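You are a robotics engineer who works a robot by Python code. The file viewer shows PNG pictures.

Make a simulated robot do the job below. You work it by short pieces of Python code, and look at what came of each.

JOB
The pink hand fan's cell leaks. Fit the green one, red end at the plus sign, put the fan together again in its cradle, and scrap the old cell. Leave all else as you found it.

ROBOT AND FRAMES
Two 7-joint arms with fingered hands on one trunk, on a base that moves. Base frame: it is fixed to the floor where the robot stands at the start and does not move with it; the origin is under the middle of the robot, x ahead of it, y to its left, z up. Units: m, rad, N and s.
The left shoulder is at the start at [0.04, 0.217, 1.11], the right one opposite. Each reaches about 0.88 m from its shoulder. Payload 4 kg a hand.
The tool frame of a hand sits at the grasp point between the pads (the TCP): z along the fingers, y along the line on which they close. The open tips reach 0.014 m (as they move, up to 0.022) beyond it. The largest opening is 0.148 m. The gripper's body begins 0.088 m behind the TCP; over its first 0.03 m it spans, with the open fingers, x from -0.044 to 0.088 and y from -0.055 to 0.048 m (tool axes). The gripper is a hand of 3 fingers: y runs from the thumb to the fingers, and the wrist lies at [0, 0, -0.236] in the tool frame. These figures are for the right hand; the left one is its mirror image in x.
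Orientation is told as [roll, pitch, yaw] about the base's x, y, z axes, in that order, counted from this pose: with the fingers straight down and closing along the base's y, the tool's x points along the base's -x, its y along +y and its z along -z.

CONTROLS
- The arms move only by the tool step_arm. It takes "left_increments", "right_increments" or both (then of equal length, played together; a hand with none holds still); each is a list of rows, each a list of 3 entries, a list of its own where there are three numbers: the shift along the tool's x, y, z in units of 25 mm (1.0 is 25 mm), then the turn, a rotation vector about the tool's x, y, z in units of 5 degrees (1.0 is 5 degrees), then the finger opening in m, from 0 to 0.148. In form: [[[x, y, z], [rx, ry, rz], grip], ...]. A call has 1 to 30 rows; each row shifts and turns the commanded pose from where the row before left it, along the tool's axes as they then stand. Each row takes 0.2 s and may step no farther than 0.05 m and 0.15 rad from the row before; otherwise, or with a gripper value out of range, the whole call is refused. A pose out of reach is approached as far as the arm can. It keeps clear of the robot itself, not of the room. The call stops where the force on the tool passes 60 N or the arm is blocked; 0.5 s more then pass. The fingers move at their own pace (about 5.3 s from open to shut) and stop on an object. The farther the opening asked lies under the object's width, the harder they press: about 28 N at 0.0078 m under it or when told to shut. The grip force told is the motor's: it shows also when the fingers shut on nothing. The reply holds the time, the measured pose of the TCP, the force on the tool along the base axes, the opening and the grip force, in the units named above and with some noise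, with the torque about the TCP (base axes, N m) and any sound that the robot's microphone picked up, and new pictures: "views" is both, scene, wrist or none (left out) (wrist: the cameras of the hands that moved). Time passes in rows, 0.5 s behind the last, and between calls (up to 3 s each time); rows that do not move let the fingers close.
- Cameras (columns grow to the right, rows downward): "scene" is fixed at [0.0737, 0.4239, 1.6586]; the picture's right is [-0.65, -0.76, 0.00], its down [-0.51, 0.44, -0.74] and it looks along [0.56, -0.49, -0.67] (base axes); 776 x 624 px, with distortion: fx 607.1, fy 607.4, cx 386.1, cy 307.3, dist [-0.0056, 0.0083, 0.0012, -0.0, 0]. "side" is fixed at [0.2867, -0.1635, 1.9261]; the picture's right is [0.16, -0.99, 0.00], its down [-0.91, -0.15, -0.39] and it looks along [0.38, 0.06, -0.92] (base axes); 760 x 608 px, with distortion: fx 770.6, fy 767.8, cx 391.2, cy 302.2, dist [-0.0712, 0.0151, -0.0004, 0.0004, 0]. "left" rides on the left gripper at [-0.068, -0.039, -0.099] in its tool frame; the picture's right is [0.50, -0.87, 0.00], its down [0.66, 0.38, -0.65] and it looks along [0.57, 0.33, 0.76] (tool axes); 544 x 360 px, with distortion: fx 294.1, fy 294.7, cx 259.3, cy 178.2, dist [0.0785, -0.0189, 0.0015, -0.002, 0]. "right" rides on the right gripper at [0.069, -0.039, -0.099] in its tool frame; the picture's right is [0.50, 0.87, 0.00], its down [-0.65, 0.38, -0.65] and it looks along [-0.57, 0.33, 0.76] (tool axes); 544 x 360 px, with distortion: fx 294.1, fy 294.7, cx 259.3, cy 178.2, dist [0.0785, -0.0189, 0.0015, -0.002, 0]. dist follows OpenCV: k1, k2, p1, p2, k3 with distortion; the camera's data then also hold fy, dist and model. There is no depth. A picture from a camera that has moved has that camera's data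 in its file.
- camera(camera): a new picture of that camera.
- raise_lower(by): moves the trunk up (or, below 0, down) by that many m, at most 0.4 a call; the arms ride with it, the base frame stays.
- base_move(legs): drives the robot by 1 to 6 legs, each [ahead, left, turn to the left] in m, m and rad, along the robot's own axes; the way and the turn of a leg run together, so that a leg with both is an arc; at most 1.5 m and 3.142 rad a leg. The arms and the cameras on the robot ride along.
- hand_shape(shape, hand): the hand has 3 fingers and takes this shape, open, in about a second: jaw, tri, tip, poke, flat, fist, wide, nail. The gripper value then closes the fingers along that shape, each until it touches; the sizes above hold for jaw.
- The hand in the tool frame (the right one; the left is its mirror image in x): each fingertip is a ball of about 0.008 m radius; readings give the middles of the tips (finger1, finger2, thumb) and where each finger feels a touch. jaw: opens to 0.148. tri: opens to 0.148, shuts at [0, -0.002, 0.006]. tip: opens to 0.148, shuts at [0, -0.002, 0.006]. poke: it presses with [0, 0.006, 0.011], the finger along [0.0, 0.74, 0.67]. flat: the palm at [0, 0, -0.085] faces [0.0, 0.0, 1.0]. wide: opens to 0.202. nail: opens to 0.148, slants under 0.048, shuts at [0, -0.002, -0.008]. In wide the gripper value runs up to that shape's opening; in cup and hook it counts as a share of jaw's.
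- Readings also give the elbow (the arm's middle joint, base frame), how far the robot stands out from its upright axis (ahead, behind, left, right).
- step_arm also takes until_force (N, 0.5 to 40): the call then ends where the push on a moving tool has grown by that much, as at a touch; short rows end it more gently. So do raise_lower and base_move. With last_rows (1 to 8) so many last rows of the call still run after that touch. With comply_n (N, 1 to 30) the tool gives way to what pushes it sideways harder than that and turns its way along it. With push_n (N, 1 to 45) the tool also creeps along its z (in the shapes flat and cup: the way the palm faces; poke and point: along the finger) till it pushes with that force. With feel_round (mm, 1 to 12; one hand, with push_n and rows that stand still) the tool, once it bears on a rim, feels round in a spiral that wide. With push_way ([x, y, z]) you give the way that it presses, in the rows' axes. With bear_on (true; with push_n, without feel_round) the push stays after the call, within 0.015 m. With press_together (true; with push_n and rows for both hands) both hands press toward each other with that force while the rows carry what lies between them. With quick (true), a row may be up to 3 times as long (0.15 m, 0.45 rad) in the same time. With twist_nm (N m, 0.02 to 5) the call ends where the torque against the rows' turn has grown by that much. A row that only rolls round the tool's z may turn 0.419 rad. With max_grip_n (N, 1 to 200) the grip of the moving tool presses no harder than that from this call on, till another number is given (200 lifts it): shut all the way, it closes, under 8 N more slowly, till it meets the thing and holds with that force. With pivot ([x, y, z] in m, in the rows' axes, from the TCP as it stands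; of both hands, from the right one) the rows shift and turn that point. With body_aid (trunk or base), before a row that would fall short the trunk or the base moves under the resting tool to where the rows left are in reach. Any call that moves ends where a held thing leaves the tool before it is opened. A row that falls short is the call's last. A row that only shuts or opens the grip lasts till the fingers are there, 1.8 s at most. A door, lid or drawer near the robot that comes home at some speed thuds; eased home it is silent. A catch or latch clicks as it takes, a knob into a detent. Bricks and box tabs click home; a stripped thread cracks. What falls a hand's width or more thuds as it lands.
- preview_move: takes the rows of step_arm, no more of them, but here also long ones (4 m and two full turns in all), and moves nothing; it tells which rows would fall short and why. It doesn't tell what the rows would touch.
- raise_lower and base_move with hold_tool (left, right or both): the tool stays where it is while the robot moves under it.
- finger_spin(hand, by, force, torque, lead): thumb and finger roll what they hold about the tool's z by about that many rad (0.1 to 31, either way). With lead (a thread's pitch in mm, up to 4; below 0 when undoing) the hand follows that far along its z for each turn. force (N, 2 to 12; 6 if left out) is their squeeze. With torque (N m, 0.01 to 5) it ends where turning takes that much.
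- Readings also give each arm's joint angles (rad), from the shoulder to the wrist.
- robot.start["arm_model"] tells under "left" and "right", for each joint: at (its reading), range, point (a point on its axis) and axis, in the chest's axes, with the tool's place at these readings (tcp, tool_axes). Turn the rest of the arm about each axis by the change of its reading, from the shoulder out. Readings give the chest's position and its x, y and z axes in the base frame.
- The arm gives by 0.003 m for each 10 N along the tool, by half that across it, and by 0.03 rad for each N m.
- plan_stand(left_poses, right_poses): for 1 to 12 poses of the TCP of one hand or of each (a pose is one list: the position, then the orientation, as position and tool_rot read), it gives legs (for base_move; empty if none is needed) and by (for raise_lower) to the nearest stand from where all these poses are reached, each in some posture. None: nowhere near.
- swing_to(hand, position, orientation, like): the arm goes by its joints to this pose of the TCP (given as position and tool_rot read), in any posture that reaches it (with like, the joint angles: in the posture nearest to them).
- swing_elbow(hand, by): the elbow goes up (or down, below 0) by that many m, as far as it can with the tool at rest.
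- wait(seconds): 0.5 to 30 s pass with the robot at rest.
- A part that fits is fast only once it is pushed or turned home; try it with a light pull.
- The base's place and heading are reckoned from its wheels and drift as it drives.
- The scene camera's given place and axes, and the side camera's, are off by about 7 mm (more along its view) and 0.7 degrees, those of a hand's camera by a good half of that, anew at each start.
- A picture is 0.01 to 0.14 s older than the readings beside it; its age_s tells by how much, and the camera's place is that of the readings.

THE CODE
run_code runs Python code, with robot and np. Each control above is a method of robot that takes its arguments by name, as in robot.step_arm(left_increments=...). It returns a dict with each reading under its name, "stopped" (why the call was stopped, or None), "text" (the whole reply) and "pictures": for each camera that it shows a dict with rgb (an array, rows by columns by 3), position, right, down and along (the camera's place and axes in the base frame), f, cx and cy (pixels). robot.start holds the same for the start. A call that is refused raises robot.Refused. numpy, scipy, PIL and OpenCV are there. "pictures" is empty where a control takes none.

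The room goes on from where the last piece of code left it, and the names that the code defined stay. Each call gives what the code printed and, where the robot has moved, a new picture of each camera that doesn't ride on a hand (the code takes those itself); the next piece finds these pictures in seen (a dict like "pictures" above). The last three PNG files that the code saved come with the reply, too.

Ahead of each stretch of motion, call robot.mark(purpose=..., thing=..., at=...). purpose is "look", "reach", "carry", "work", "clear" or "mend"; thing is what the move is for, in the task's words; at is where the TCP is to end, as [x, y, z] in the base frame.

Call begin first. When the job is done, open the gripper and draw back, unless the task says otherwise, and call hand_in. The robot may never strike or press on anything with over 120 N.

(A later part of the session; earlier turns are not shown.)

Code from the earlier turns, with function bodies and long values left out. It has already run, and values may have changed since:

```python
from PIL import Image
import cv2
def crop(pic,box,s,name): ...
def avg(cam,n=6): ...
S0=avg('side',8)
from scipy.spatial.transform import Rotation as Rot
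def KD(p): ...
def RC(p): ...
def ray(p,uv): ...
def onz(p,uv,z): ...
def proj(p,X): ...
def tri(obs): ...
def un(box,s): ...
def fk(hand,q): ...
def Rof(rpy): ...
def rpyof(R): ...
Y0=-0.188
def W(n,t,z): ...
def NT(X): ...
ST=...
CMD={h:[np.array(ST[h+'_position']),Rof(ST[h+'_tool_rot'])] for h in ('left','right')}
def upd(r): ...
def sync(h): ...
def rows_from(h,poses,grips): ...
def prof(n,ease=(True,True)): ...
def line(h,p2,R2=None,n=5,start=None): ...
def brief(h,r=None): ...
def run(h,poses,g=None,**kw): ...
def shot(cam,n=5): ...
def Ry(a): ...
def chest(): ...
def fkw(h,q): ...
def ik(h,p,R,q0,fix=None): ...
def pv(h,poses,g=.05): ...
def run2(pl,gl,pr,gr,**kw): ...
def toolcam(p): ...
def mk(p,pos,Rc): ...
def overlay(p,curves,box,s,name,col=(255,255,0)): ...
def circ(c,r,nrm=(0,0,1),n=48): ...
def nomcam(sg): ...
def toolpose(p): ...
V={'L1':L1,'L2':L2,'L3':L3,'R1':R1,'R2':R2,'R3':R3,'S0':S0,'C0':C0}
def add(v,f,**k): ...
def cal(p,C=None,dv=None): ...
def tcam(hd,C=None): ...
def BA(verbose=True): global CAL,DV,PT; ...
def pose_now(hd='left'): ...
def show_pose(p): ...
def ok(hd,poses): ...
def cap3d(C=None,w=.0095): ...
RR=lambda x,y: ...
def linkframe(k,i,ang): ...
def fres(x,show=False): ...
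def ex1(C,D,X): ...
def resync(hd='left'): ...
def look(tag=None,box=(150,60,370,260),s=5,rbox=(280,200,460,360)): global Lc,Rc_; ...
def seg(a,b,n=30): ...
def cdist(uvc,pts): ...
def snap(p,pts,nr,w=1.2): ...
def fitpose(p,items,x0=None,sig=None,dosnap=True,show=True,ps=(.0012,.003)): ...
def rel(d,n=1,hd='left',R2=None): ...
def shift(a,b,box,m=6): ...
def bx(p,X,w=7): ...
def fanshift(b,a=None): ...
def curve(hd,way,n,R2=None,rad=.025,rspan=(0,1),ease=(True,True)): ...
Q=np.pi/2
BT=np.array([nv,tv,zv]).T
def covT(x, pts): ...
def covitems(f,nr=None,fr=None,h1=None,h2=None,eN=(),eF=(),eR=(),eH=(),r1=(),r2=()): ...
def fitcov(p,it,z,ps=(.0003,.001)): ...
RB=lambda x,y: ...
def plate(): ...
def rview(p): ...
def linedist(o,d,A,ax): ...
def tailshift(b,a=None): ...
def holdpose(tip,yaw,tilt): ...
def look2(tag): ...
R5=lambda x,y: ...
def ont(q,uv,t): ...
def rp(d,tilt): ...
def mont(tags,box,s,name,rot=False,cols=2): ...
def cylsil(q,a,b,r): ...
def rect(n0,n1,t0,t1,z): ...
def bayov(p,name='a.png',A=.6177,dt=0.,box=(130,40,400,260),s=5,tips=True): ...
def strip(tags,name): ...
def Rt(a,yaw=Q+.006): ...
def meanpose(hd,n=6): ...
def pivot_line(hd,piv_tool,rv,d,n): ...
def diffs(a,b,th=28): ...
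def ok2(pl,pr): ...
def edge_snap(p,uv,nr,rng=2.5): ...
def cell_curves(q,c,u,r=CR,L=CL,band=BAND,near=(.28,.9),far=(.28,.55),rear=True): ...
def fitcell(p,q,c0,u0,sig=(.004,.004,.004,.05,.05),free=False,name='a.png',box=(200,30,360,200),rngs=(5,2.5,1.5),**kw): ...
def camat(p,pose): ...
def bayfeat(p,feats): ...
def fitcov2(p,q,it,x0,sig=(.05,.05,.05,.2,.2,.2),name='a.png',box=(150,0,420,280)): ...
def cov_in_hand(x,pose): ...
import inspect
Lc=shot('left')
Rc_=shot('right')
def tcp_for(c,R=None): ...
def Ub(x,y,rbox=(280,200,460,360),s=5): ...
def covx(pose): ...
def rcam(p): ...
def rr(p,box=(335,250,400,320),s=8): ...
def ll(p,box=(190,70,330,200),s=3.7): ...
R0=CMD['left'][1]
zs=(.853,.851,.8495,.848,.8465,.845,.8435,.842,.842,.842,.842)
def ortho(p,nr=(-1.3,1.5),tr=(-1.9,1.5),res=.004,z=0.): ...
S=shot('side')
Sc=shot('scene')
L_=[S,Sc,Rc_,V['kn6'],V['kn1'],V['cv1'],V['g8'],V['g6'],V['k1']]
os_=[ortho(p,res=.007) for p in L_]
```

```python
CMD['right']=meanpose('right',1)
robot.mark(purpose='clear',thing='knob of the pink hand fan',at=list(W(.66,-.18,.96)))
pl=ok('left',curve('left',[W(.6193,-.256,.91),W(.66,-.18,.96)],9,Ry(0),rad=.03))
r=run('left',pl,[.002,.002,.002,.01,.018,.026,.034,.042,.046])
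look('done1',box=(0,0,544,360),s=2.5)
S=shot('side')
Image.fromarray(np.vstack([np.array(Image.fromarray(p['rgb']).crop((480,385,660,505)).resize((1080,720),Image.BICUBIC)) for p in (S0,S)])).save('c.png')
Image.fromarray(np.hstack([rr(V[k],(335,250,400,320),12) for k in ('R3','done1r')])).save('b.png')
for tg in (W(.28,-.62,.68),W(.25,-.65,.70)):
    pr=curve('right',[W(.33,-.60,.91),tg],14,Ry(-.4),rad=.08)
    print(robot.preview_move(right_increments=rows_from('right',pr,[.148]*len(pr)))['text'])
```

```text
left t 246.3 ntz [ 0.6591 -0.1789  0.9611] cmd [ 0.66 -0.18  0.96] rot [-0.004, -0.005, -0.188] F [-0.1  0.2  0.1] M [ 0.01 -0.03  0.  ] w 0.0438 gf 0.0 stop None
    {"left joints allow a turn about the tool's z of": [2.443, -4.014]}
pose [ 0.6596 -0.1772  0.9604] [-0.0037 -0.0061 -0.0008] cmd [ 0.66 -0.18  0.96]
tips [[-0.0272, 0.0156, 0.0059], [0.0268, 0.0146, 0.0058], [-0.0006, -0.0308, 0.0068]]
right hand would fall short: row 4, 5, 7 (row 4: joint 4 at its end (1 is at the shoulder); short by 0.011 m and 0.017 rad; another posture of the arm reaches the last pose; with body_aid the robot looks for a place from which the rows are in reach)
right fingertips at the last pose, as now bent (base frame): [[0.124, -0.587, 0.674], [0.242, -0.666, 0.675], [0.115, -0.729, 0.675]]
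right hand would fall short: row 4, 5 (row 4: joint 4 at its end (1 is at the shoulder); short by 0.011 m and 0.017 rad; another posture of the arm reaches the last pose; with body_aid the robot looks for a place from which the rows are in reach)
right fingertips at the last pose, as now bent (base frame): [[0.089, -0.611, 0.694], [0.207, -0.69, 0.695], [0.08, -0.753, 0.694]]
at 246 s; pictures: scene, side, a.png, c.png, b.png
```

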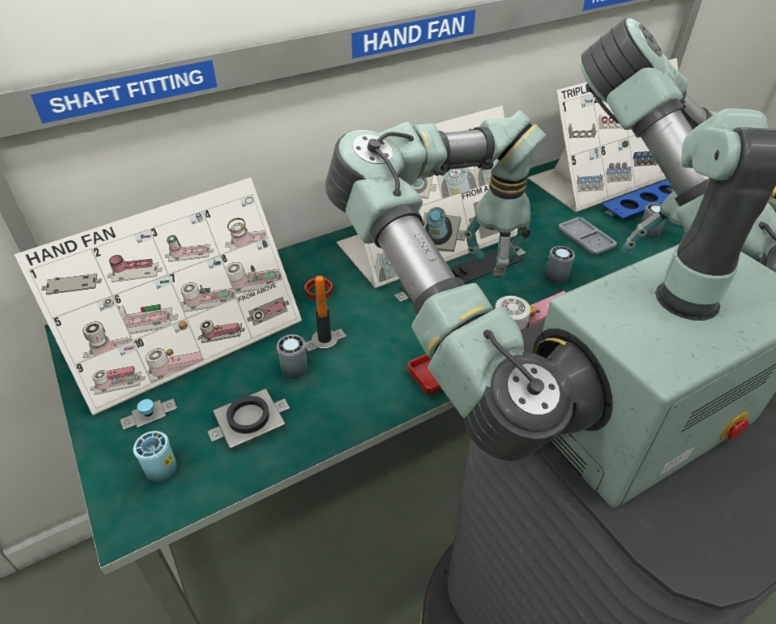

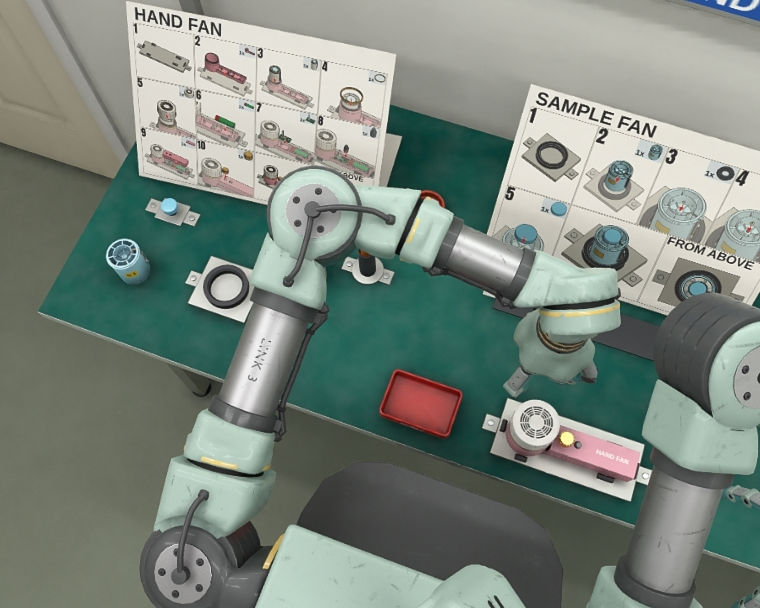

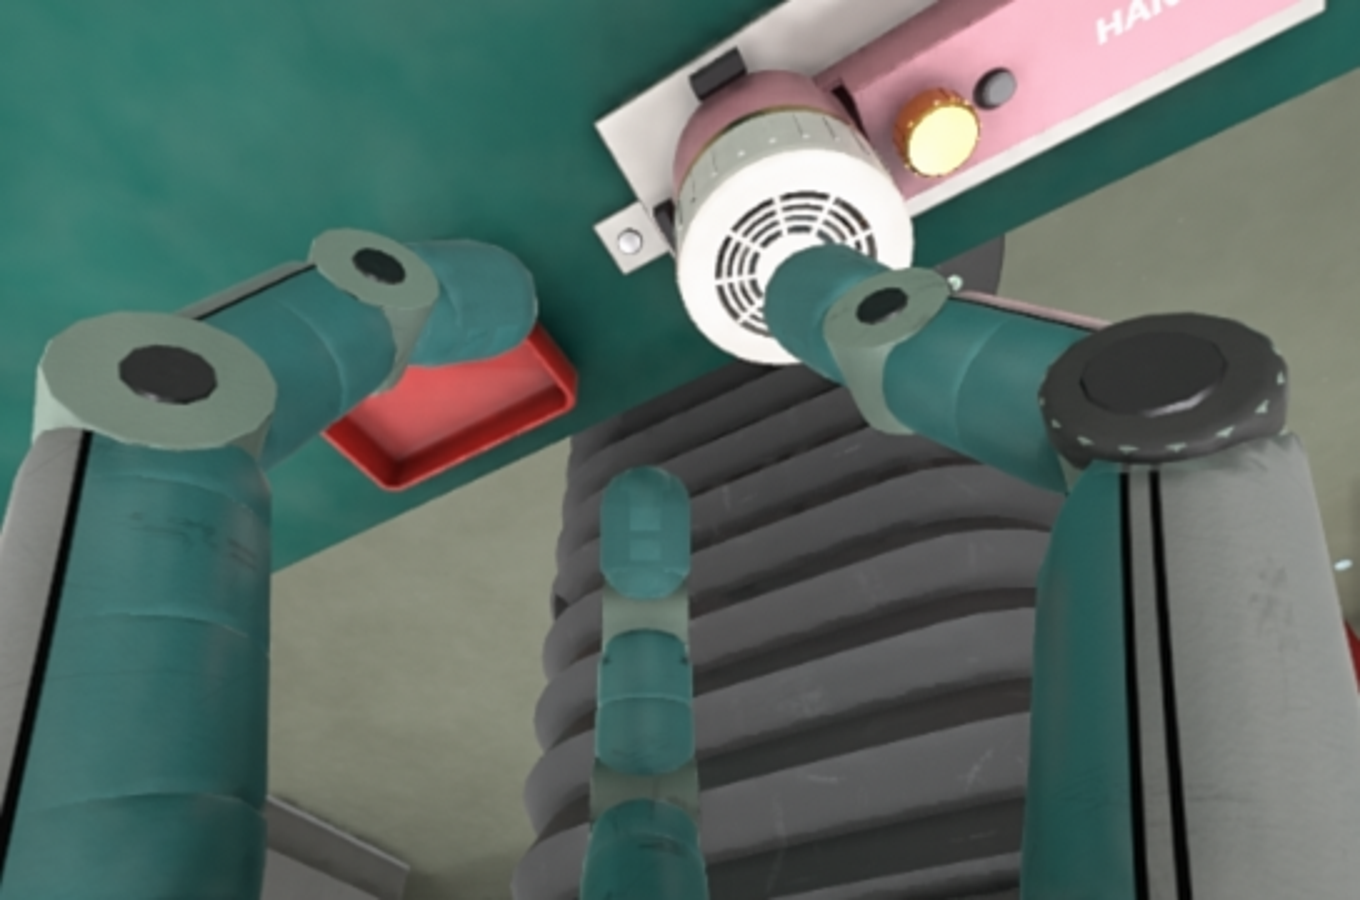

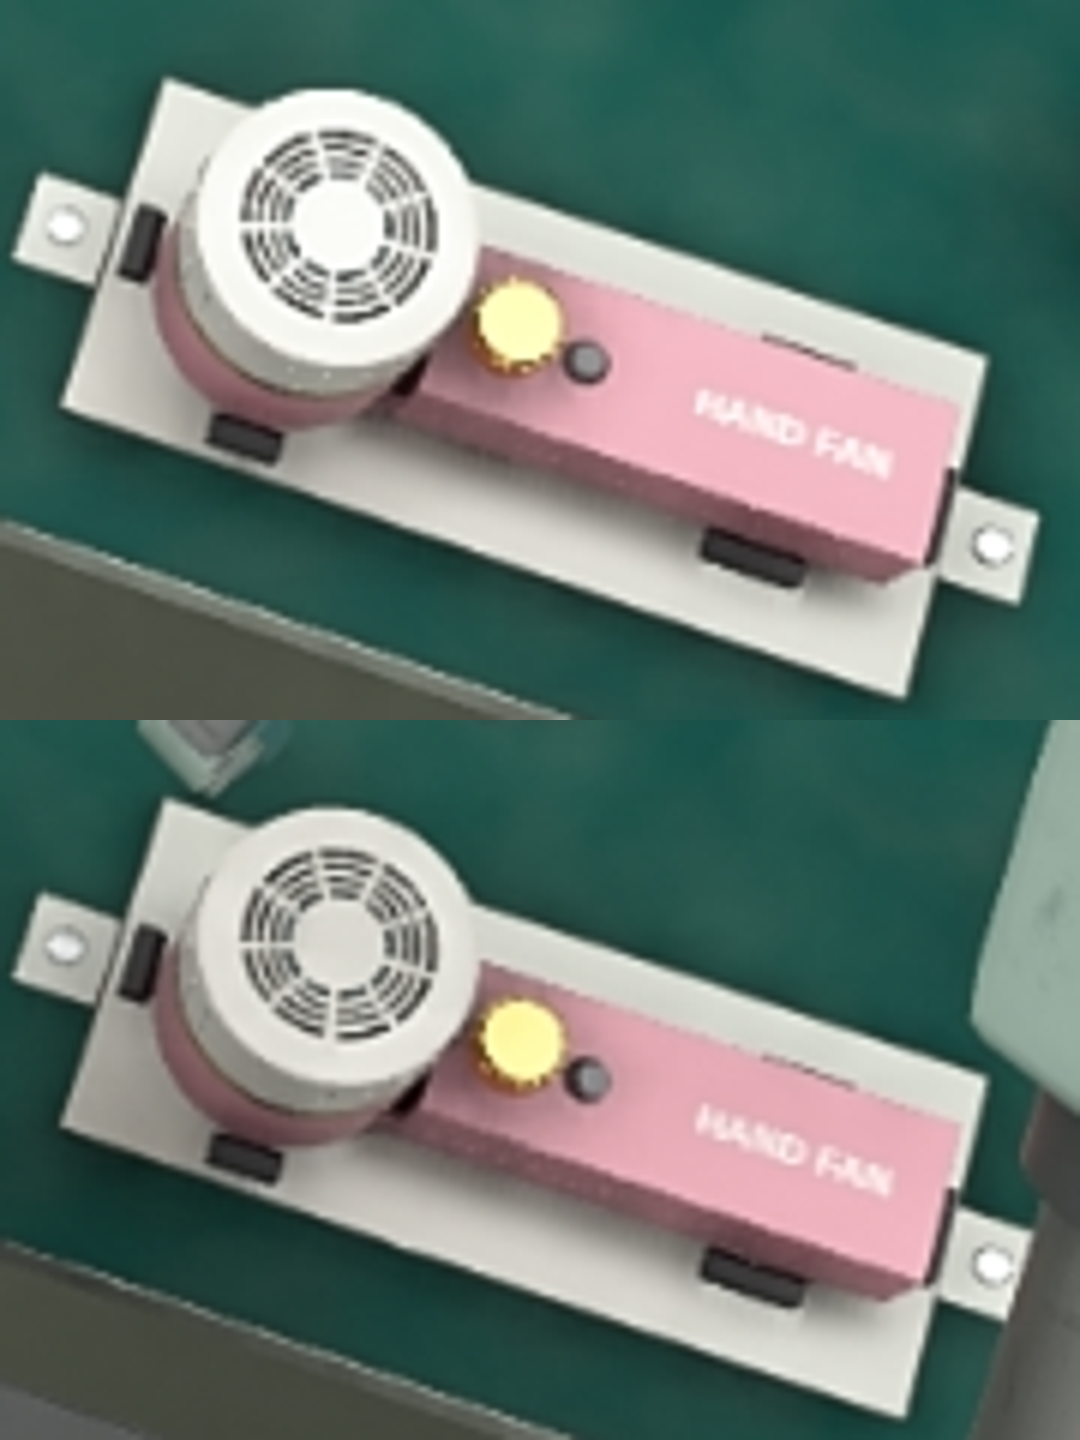

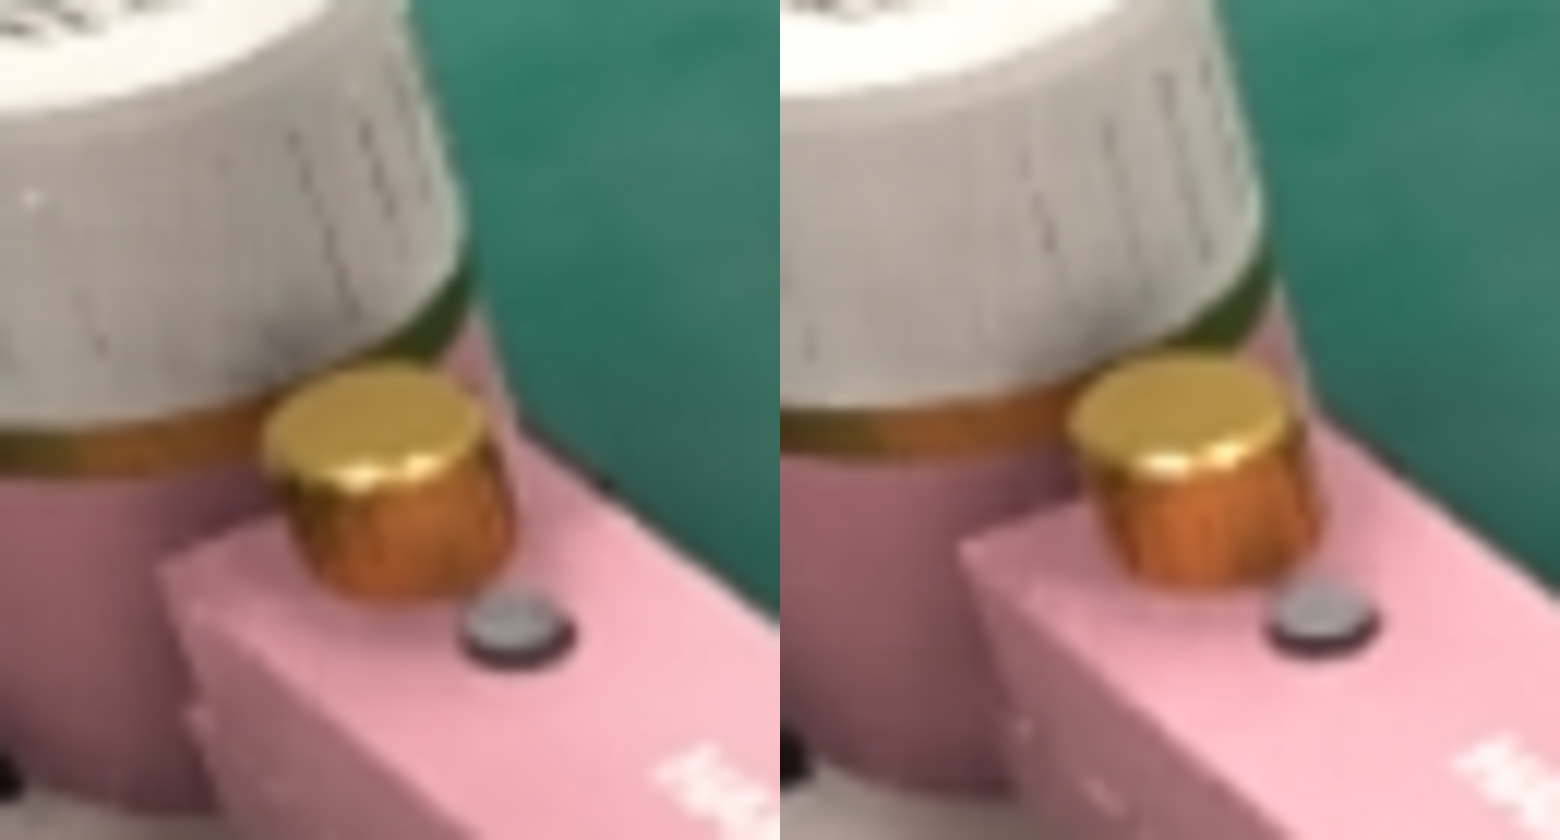

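```python
tg=W(.27,-.68,.68)
pr=curve('right',[W(.37,-.70,.885),tg],15,Ry(-.35),rad=.08)
ok('right',pr)
robot.mark(purpose='mend',thing='old cell',at=list(tg))
r=run('right',pr)
Rc_=shot('right');V['f1']=Rc_
crop(Rc_,(0,0,544,360),2.8,'a.png');Image.open('a.png').rotate(180).save('a.png')
Image.fromarray(ortho(Rc_,res=.003)).save('b.png')
```

```text
right t 250.4 ntz [ 0.2708 -0.6793  0.6823] cmd [ 0.27 -0.68  0.68] rot [-0.002, 0.001, -0.536] F [-0.6 -0.4  0.5] M [ 0.02  0.01 -0.02] w 0.1474 gf 0.1 stop None
    {"right joints allow a turn about the tool's z of": [5.236, -1.396]}
at 250 s; pictures: scene, side, a.png, b.png
```

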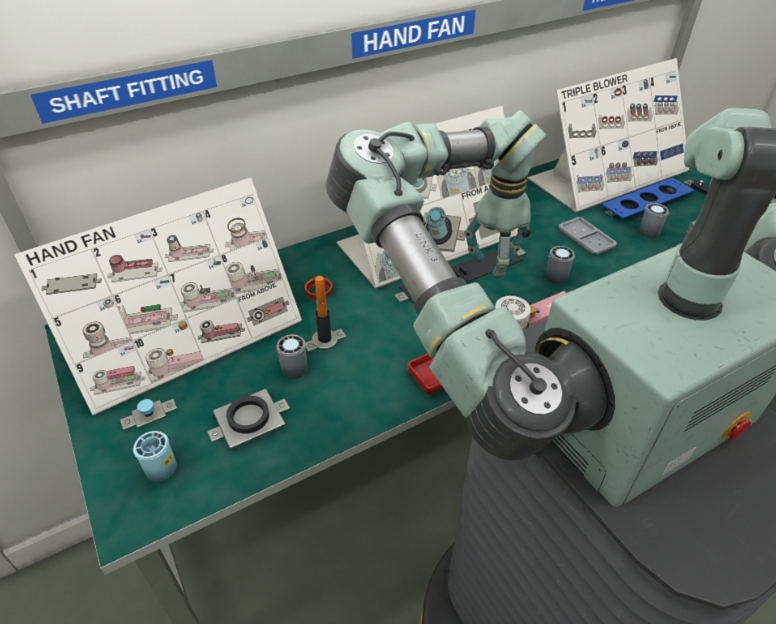

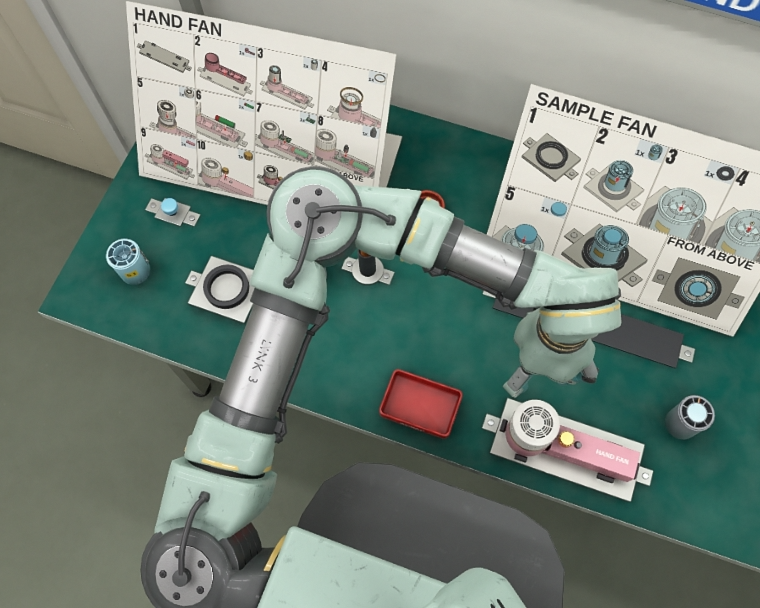

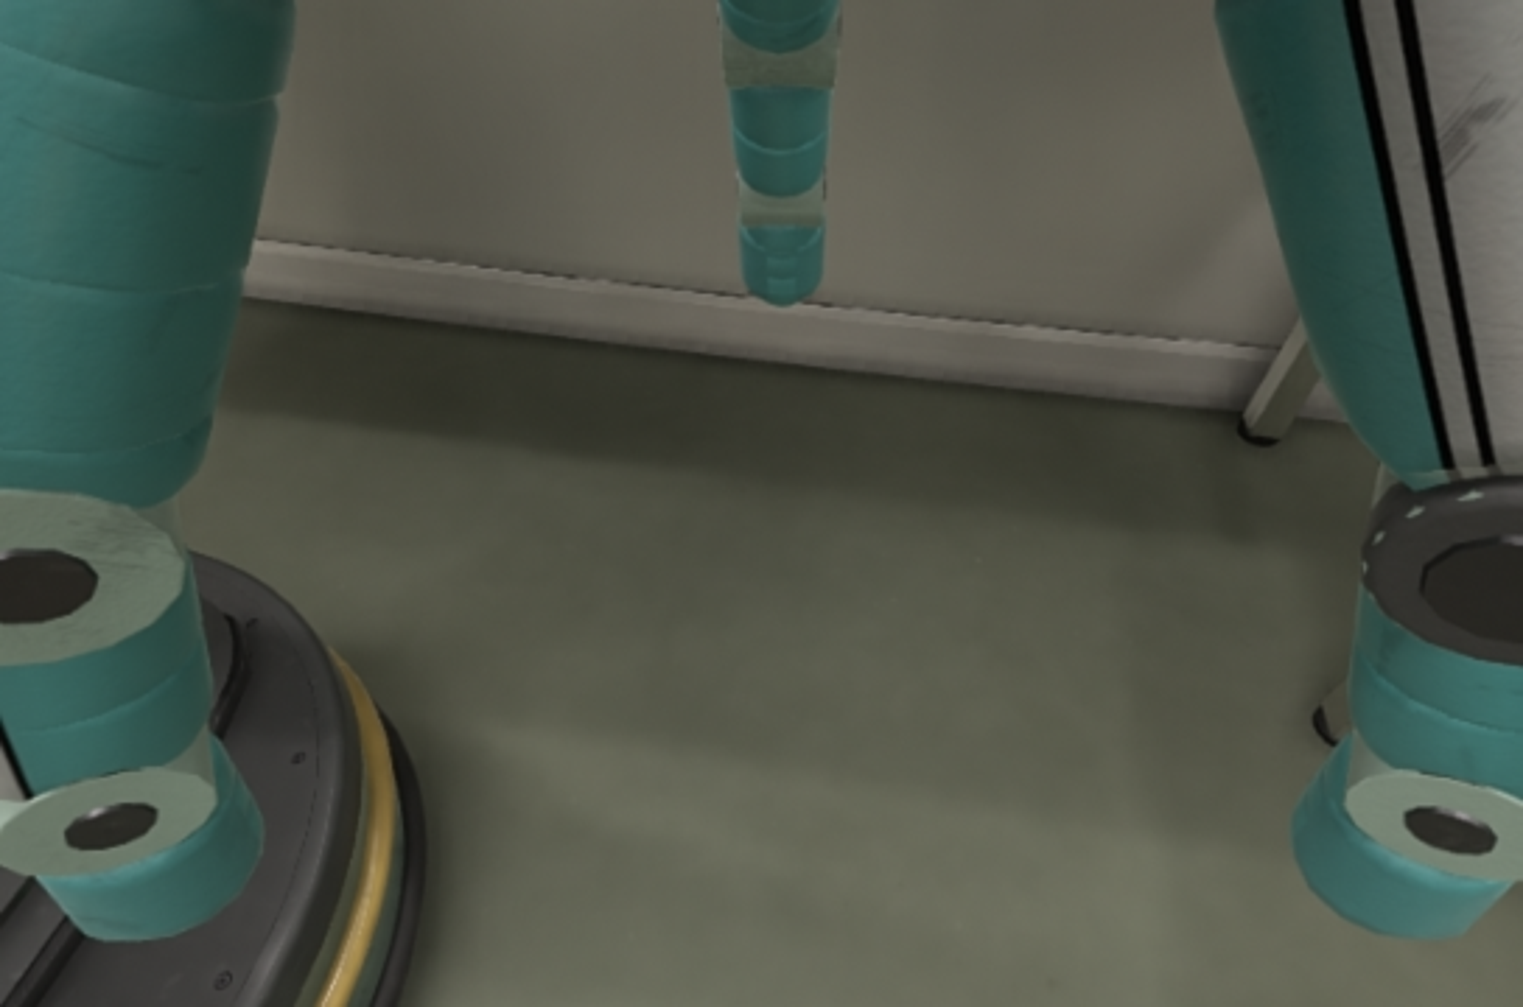

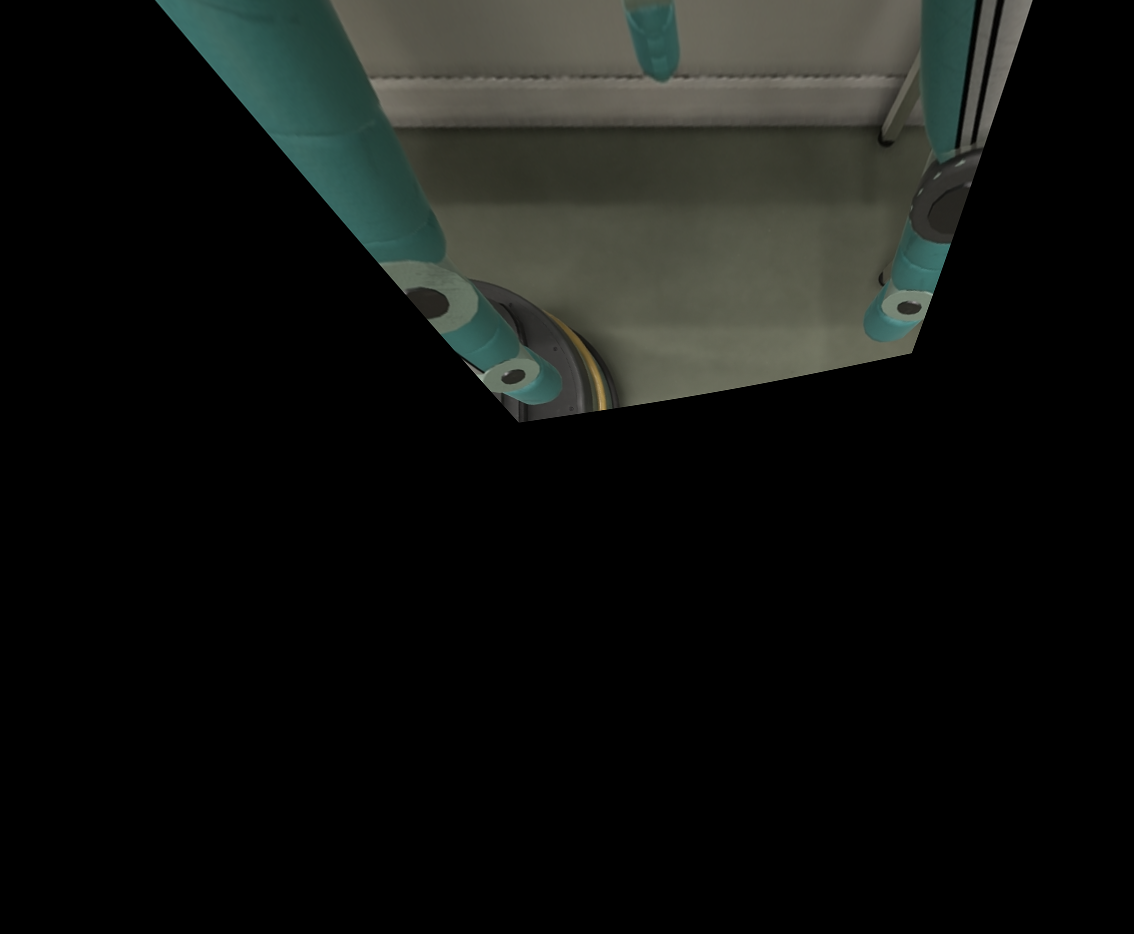

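```python
def scan(dyaw,tag,hd='right',n=4):
    global Rc_
    p,R=CMD[hd];ps=[(p.copy(),Rot.from_rotvec([0,0,dyaw*s]).as_matrix()@R) for s in prof(n)]
    run(hd,ok(hd,ps));view(tag,hd)
def view(tag,hd='right'):
    P_=shot(hd);V[tag]=P_
    crop(P_,(0,0,544,360),2.8,'a.png');Image.open('a.png').rotate(180).save('a.png')
    Image.fromarray(ortho(P_,nr=(-2.3,1.5),tr=(-2.4,2.),res=.004)).save('b.png')
scan(-1.25,'f2',n=5)
```

```text
right t 251.9 ntz [ 0.271  -0.6793  0.6806] cmd [ 0.27 -0.68  0.68] rot [0.0, -0.001, -1.788] F [ 0.6 -0.5  0.1] M [ 0.   -0.02  0.01] w 0.1474 gf 0.2 stop None
    {"right joints allow a turn about the tool's z of": [4.014, -2.618]}
at 252 s; pictures: scene, side, a.png, b.png
```

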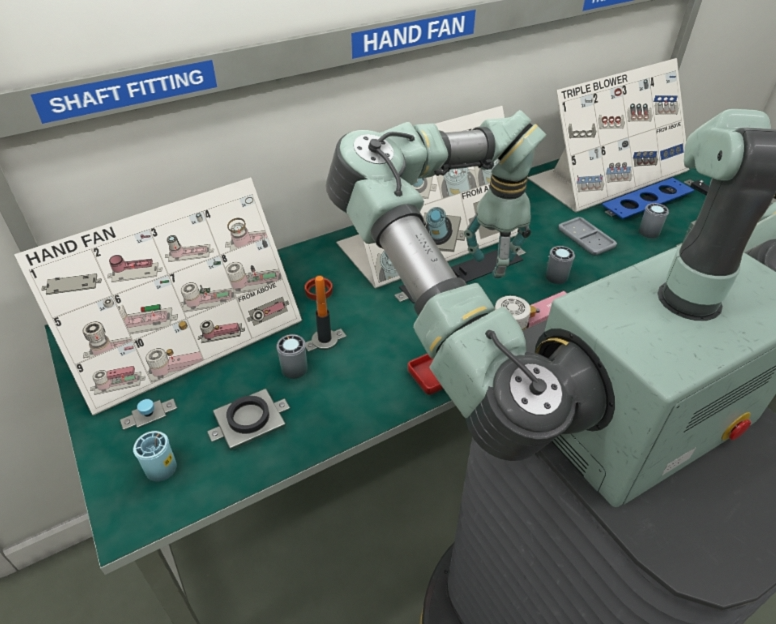

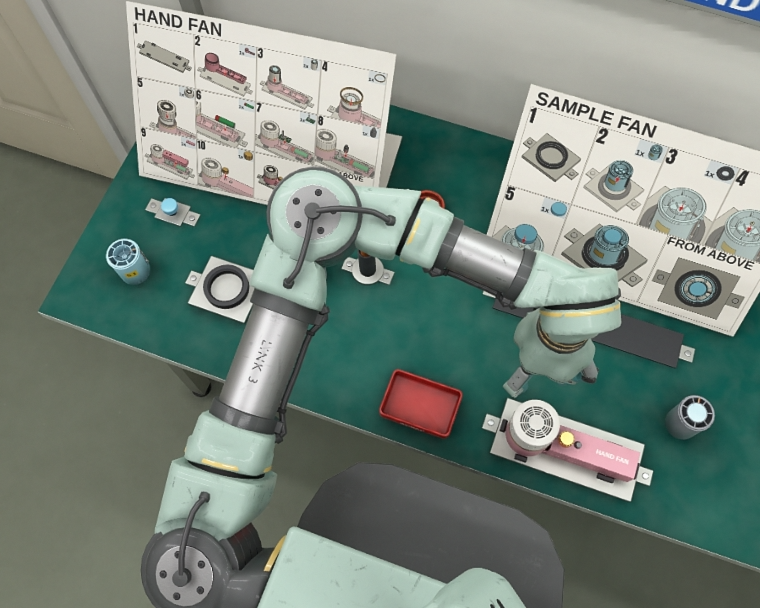

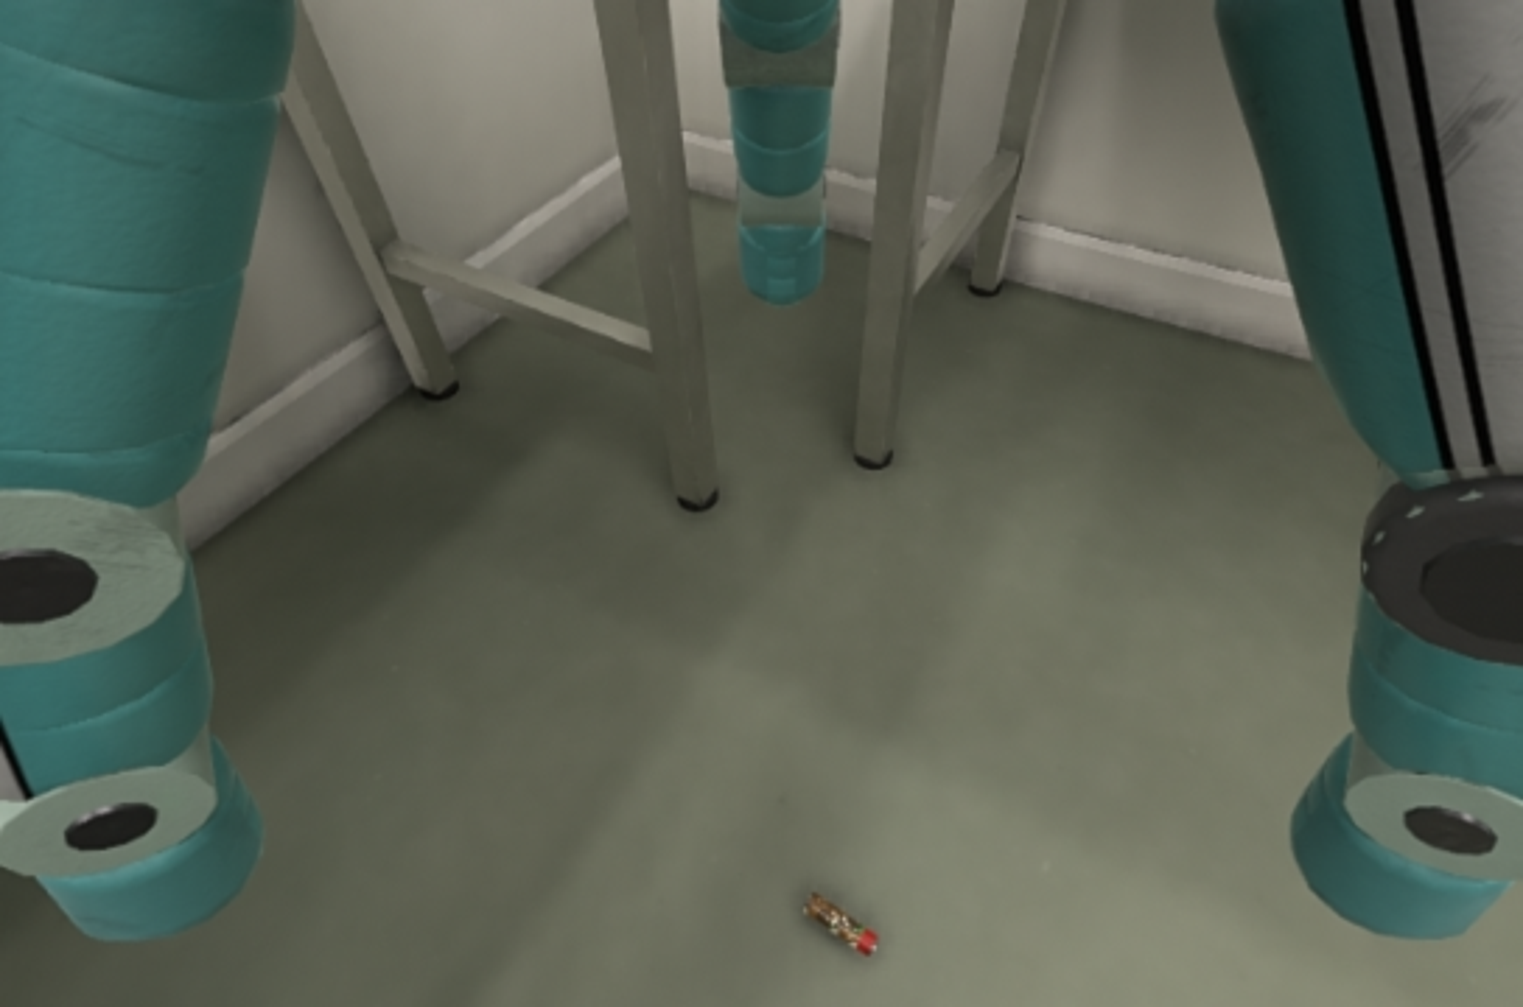

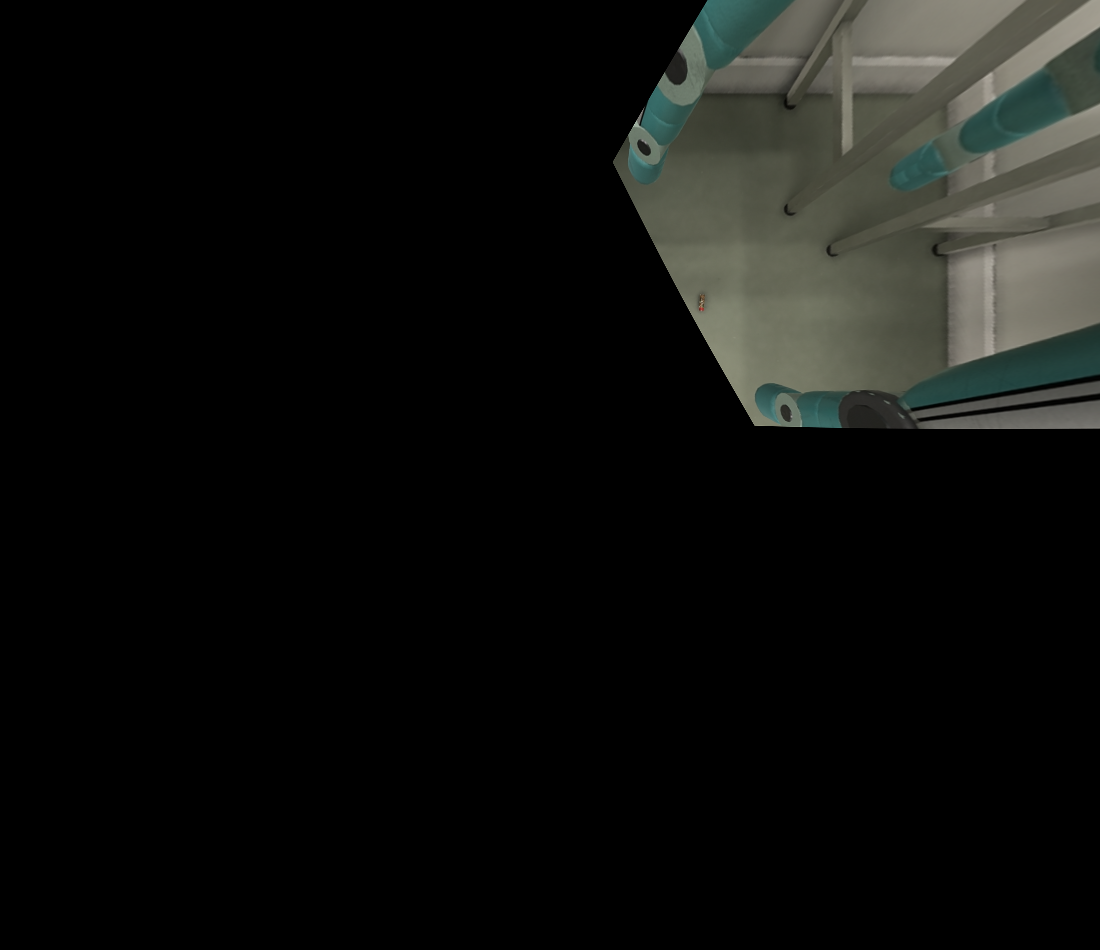

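```python
def U28(x,y): return np.array([544-x/2.8-.5,360-y/2.8-.5])
q=cal(V['f2']);a=NT(onz(q,U28(808,902),.009));b=NT(onz(q,U28(873,946),.009));print(a,b,(a+b)/2,np.linalg.norm(a-b))
CF=(a+b)/2
print(ST['text'])
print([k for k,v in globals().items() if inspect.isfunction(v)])
print(robot.start['arm_model']['right'])
for yaw in (-Q,Q):
    print(robot.plan_stand(right_poses=[list(W(CF[0],CF[1],.004))+[0,0,Y0+yaw]]))
```

```text
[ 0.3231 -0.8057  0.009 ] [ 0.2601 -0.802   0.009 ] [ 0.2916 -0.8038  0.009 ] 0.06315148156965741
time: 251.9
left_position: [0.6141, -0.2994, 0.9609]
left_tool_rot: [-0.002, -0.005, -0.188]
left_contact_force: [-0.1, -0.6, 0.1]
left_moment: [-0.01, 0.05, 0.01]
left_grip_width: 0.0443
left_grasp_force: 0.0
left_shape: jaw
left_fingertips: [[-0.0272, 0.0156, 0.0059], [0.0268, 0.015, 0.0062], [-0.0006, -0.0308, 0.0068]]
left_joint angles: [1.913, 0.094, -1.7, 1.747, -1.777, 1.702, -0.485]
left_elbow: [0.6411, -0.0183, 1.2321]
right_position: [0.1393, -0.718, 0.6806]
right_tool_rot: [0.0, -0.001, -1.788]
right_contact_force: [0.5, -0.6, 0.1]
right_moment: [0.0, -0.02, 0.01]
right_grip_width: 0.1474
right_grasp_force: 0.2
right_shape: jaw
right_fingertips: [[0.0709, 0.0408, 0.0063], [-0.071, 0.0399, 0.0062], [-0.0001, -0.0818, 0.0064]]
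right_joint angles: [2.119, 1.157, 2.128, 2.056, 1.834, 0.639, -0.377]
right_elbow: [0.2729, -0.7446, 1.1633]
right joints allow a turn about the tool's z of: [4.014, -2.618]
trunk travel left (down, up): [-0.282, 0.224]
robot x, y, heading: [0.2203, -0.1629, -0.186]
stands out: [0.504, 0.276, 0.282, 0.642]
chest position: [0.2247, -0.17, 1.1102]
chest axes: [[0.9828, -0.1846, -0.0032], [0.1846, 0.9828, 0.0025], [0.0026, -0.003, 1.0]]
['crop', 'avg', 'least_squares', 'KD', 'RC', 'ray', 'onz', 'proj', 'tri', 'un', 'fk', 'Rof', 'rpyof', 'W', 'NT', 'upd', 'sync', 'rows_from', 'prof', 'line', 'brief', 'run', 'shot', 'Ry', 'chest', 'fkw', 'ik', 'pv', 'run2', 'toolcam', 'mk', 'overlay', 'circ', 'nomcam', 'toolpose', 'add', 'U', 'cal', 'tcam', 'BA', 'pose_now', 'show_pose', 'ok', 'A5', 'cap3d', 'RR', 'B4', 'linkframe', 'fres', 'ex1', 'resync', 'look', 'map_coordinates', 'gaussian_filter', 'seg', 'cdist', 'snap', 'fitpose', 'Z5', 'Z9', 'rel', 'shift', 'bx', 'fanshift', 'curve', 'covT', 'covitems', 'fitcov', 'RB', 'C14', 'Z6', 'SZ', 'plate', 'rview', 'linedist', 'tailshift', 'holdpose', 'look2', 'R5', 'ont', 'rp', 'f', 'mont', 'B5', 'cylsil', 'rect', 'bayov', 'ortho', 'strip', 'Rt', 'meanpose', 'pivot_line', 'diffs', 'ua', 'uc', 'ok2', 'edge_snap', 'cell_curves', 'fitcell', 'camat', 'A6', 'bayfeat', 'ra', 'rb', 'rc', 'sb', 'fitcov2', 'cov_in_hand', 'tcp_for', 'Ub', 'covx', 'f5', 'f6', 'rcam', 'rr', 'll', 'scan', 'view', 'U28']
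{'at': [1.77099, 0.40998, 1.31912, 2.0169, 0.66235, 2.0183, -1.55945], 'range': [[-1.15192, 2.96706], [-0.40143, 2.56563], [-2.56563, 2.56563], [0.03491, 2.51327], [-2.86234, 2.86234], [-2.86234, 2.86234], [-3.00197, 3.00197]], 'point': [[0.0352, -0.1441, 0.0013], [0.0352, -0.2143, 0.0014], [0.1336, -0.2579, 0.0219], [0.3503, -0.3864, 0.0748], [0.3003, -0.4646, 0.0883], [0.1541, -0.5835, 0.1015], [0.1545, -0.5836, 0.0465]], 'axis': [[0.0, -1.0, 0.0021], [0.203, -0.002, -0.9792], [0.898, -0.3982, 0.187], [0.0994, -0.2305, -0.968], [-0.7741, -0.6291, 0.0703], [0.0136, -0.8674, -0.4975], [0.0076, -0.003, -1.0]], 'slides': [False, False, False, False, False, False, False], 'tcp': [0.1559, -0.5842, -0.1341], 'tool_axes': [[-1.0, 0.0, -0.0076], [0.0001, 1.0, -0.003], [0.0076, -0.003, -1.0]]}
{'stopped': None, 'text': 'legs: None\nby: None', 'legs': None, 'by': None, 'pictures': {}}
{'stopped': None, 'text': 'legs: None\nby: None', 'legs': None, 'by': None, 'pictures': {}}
at 252 s; pictures: scene, side
```

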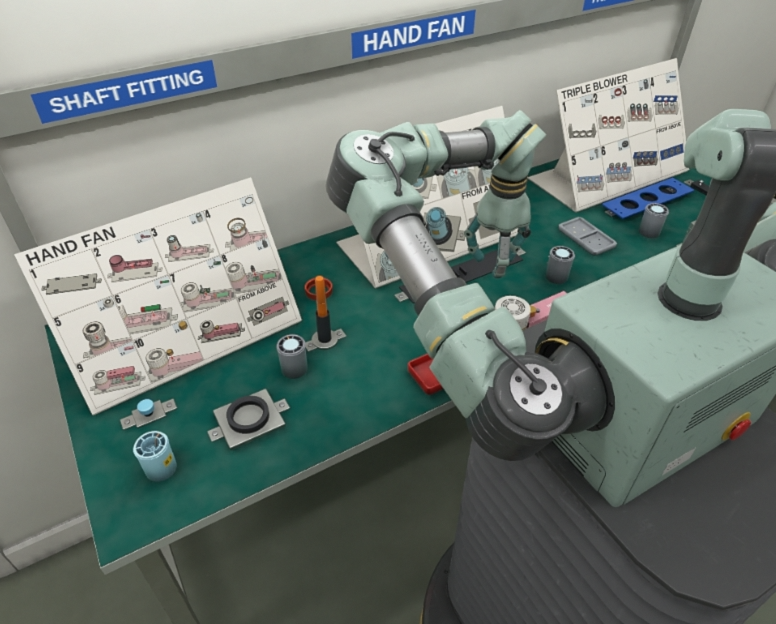

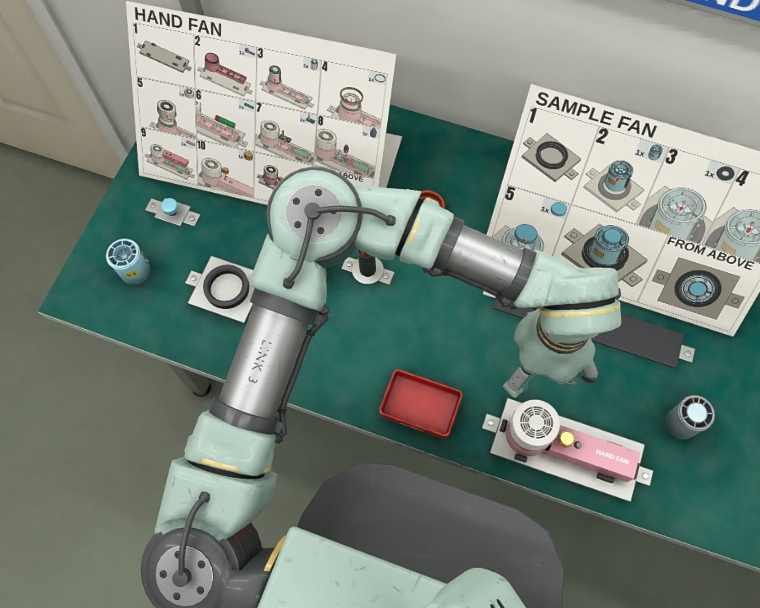

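```python
m=robot.start['arm_model']['right'];Pp=np.array(m['point']);print([np.linalg.norm(Pp[i+1]-Pp[i]).round(4) for i in range(6)],np.linalg.norm(Pp[3]-Pp[1]),np.linalg.norm(Pp[5]-Pp[3]))
for z in (.004,.02,.05,.1):
  for yaw in (0,np.pi,-Q):
    for roll in (0,-.2):
        R=Rot.from_rotvec(W(1,0,0)*roll).as_matrix()@Ry(yaw)
        r_=robot.plan_stand(right_poses=[list(W(CF[0],CF[1],z))+list(rpyof(R))]);print(z,round(yaw,2),roll,r_['legs'],r_['by'])
```

```text
[np.float64(0.0702), np.float64(0.1096), np.float64(0.2574), np.float64(0.0938), np.float64(0.1889), np.float64(0.055)] 0.3664614304398213 0.2793845736614676
0.004 0 0 None None
0.004 0 -0.2 None None
0.004 3.14 0 None None
0.004 3.14 -0.2 None None
0.004 -1.57 0 None None
0.004 -1.57 -0.2 None None
0.02 0 0 None None
0.02 0 -0.2 None None
0.02 3.14 0 None None
0.02 3.14 -0.2 None None
0.02 -1.57 0 None None
0.02 -1.57 -0.2 None None
0.05 0 0 None None
0.05 0 -0.2 None None
0.05 3.14 0 None None
0.05 3.14 -0.2 None None
0.05 -1.57 0 None None
0.05 -1.57 -0.2 None None
0.1 0 0 [[0.0, -0.3, 0.0]] -0.2
0.1 0 -0.2 [[0.0, -0.3, 0.0]] -0.2
0.1 3.14 0 [[0.0, -0.3, 0.0]] -0.2
0.1 3.14 -0.2 [[0.0, -0.3, 0.0]] -0.2
0.1 -1.57 0 [[0.0, -0.3, 0.0]] -0.2
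0.1 -1.57 -0.2 [[0.075, -0.3, 0.0]] -0.2
at 252 s; pictures: scene, side
```

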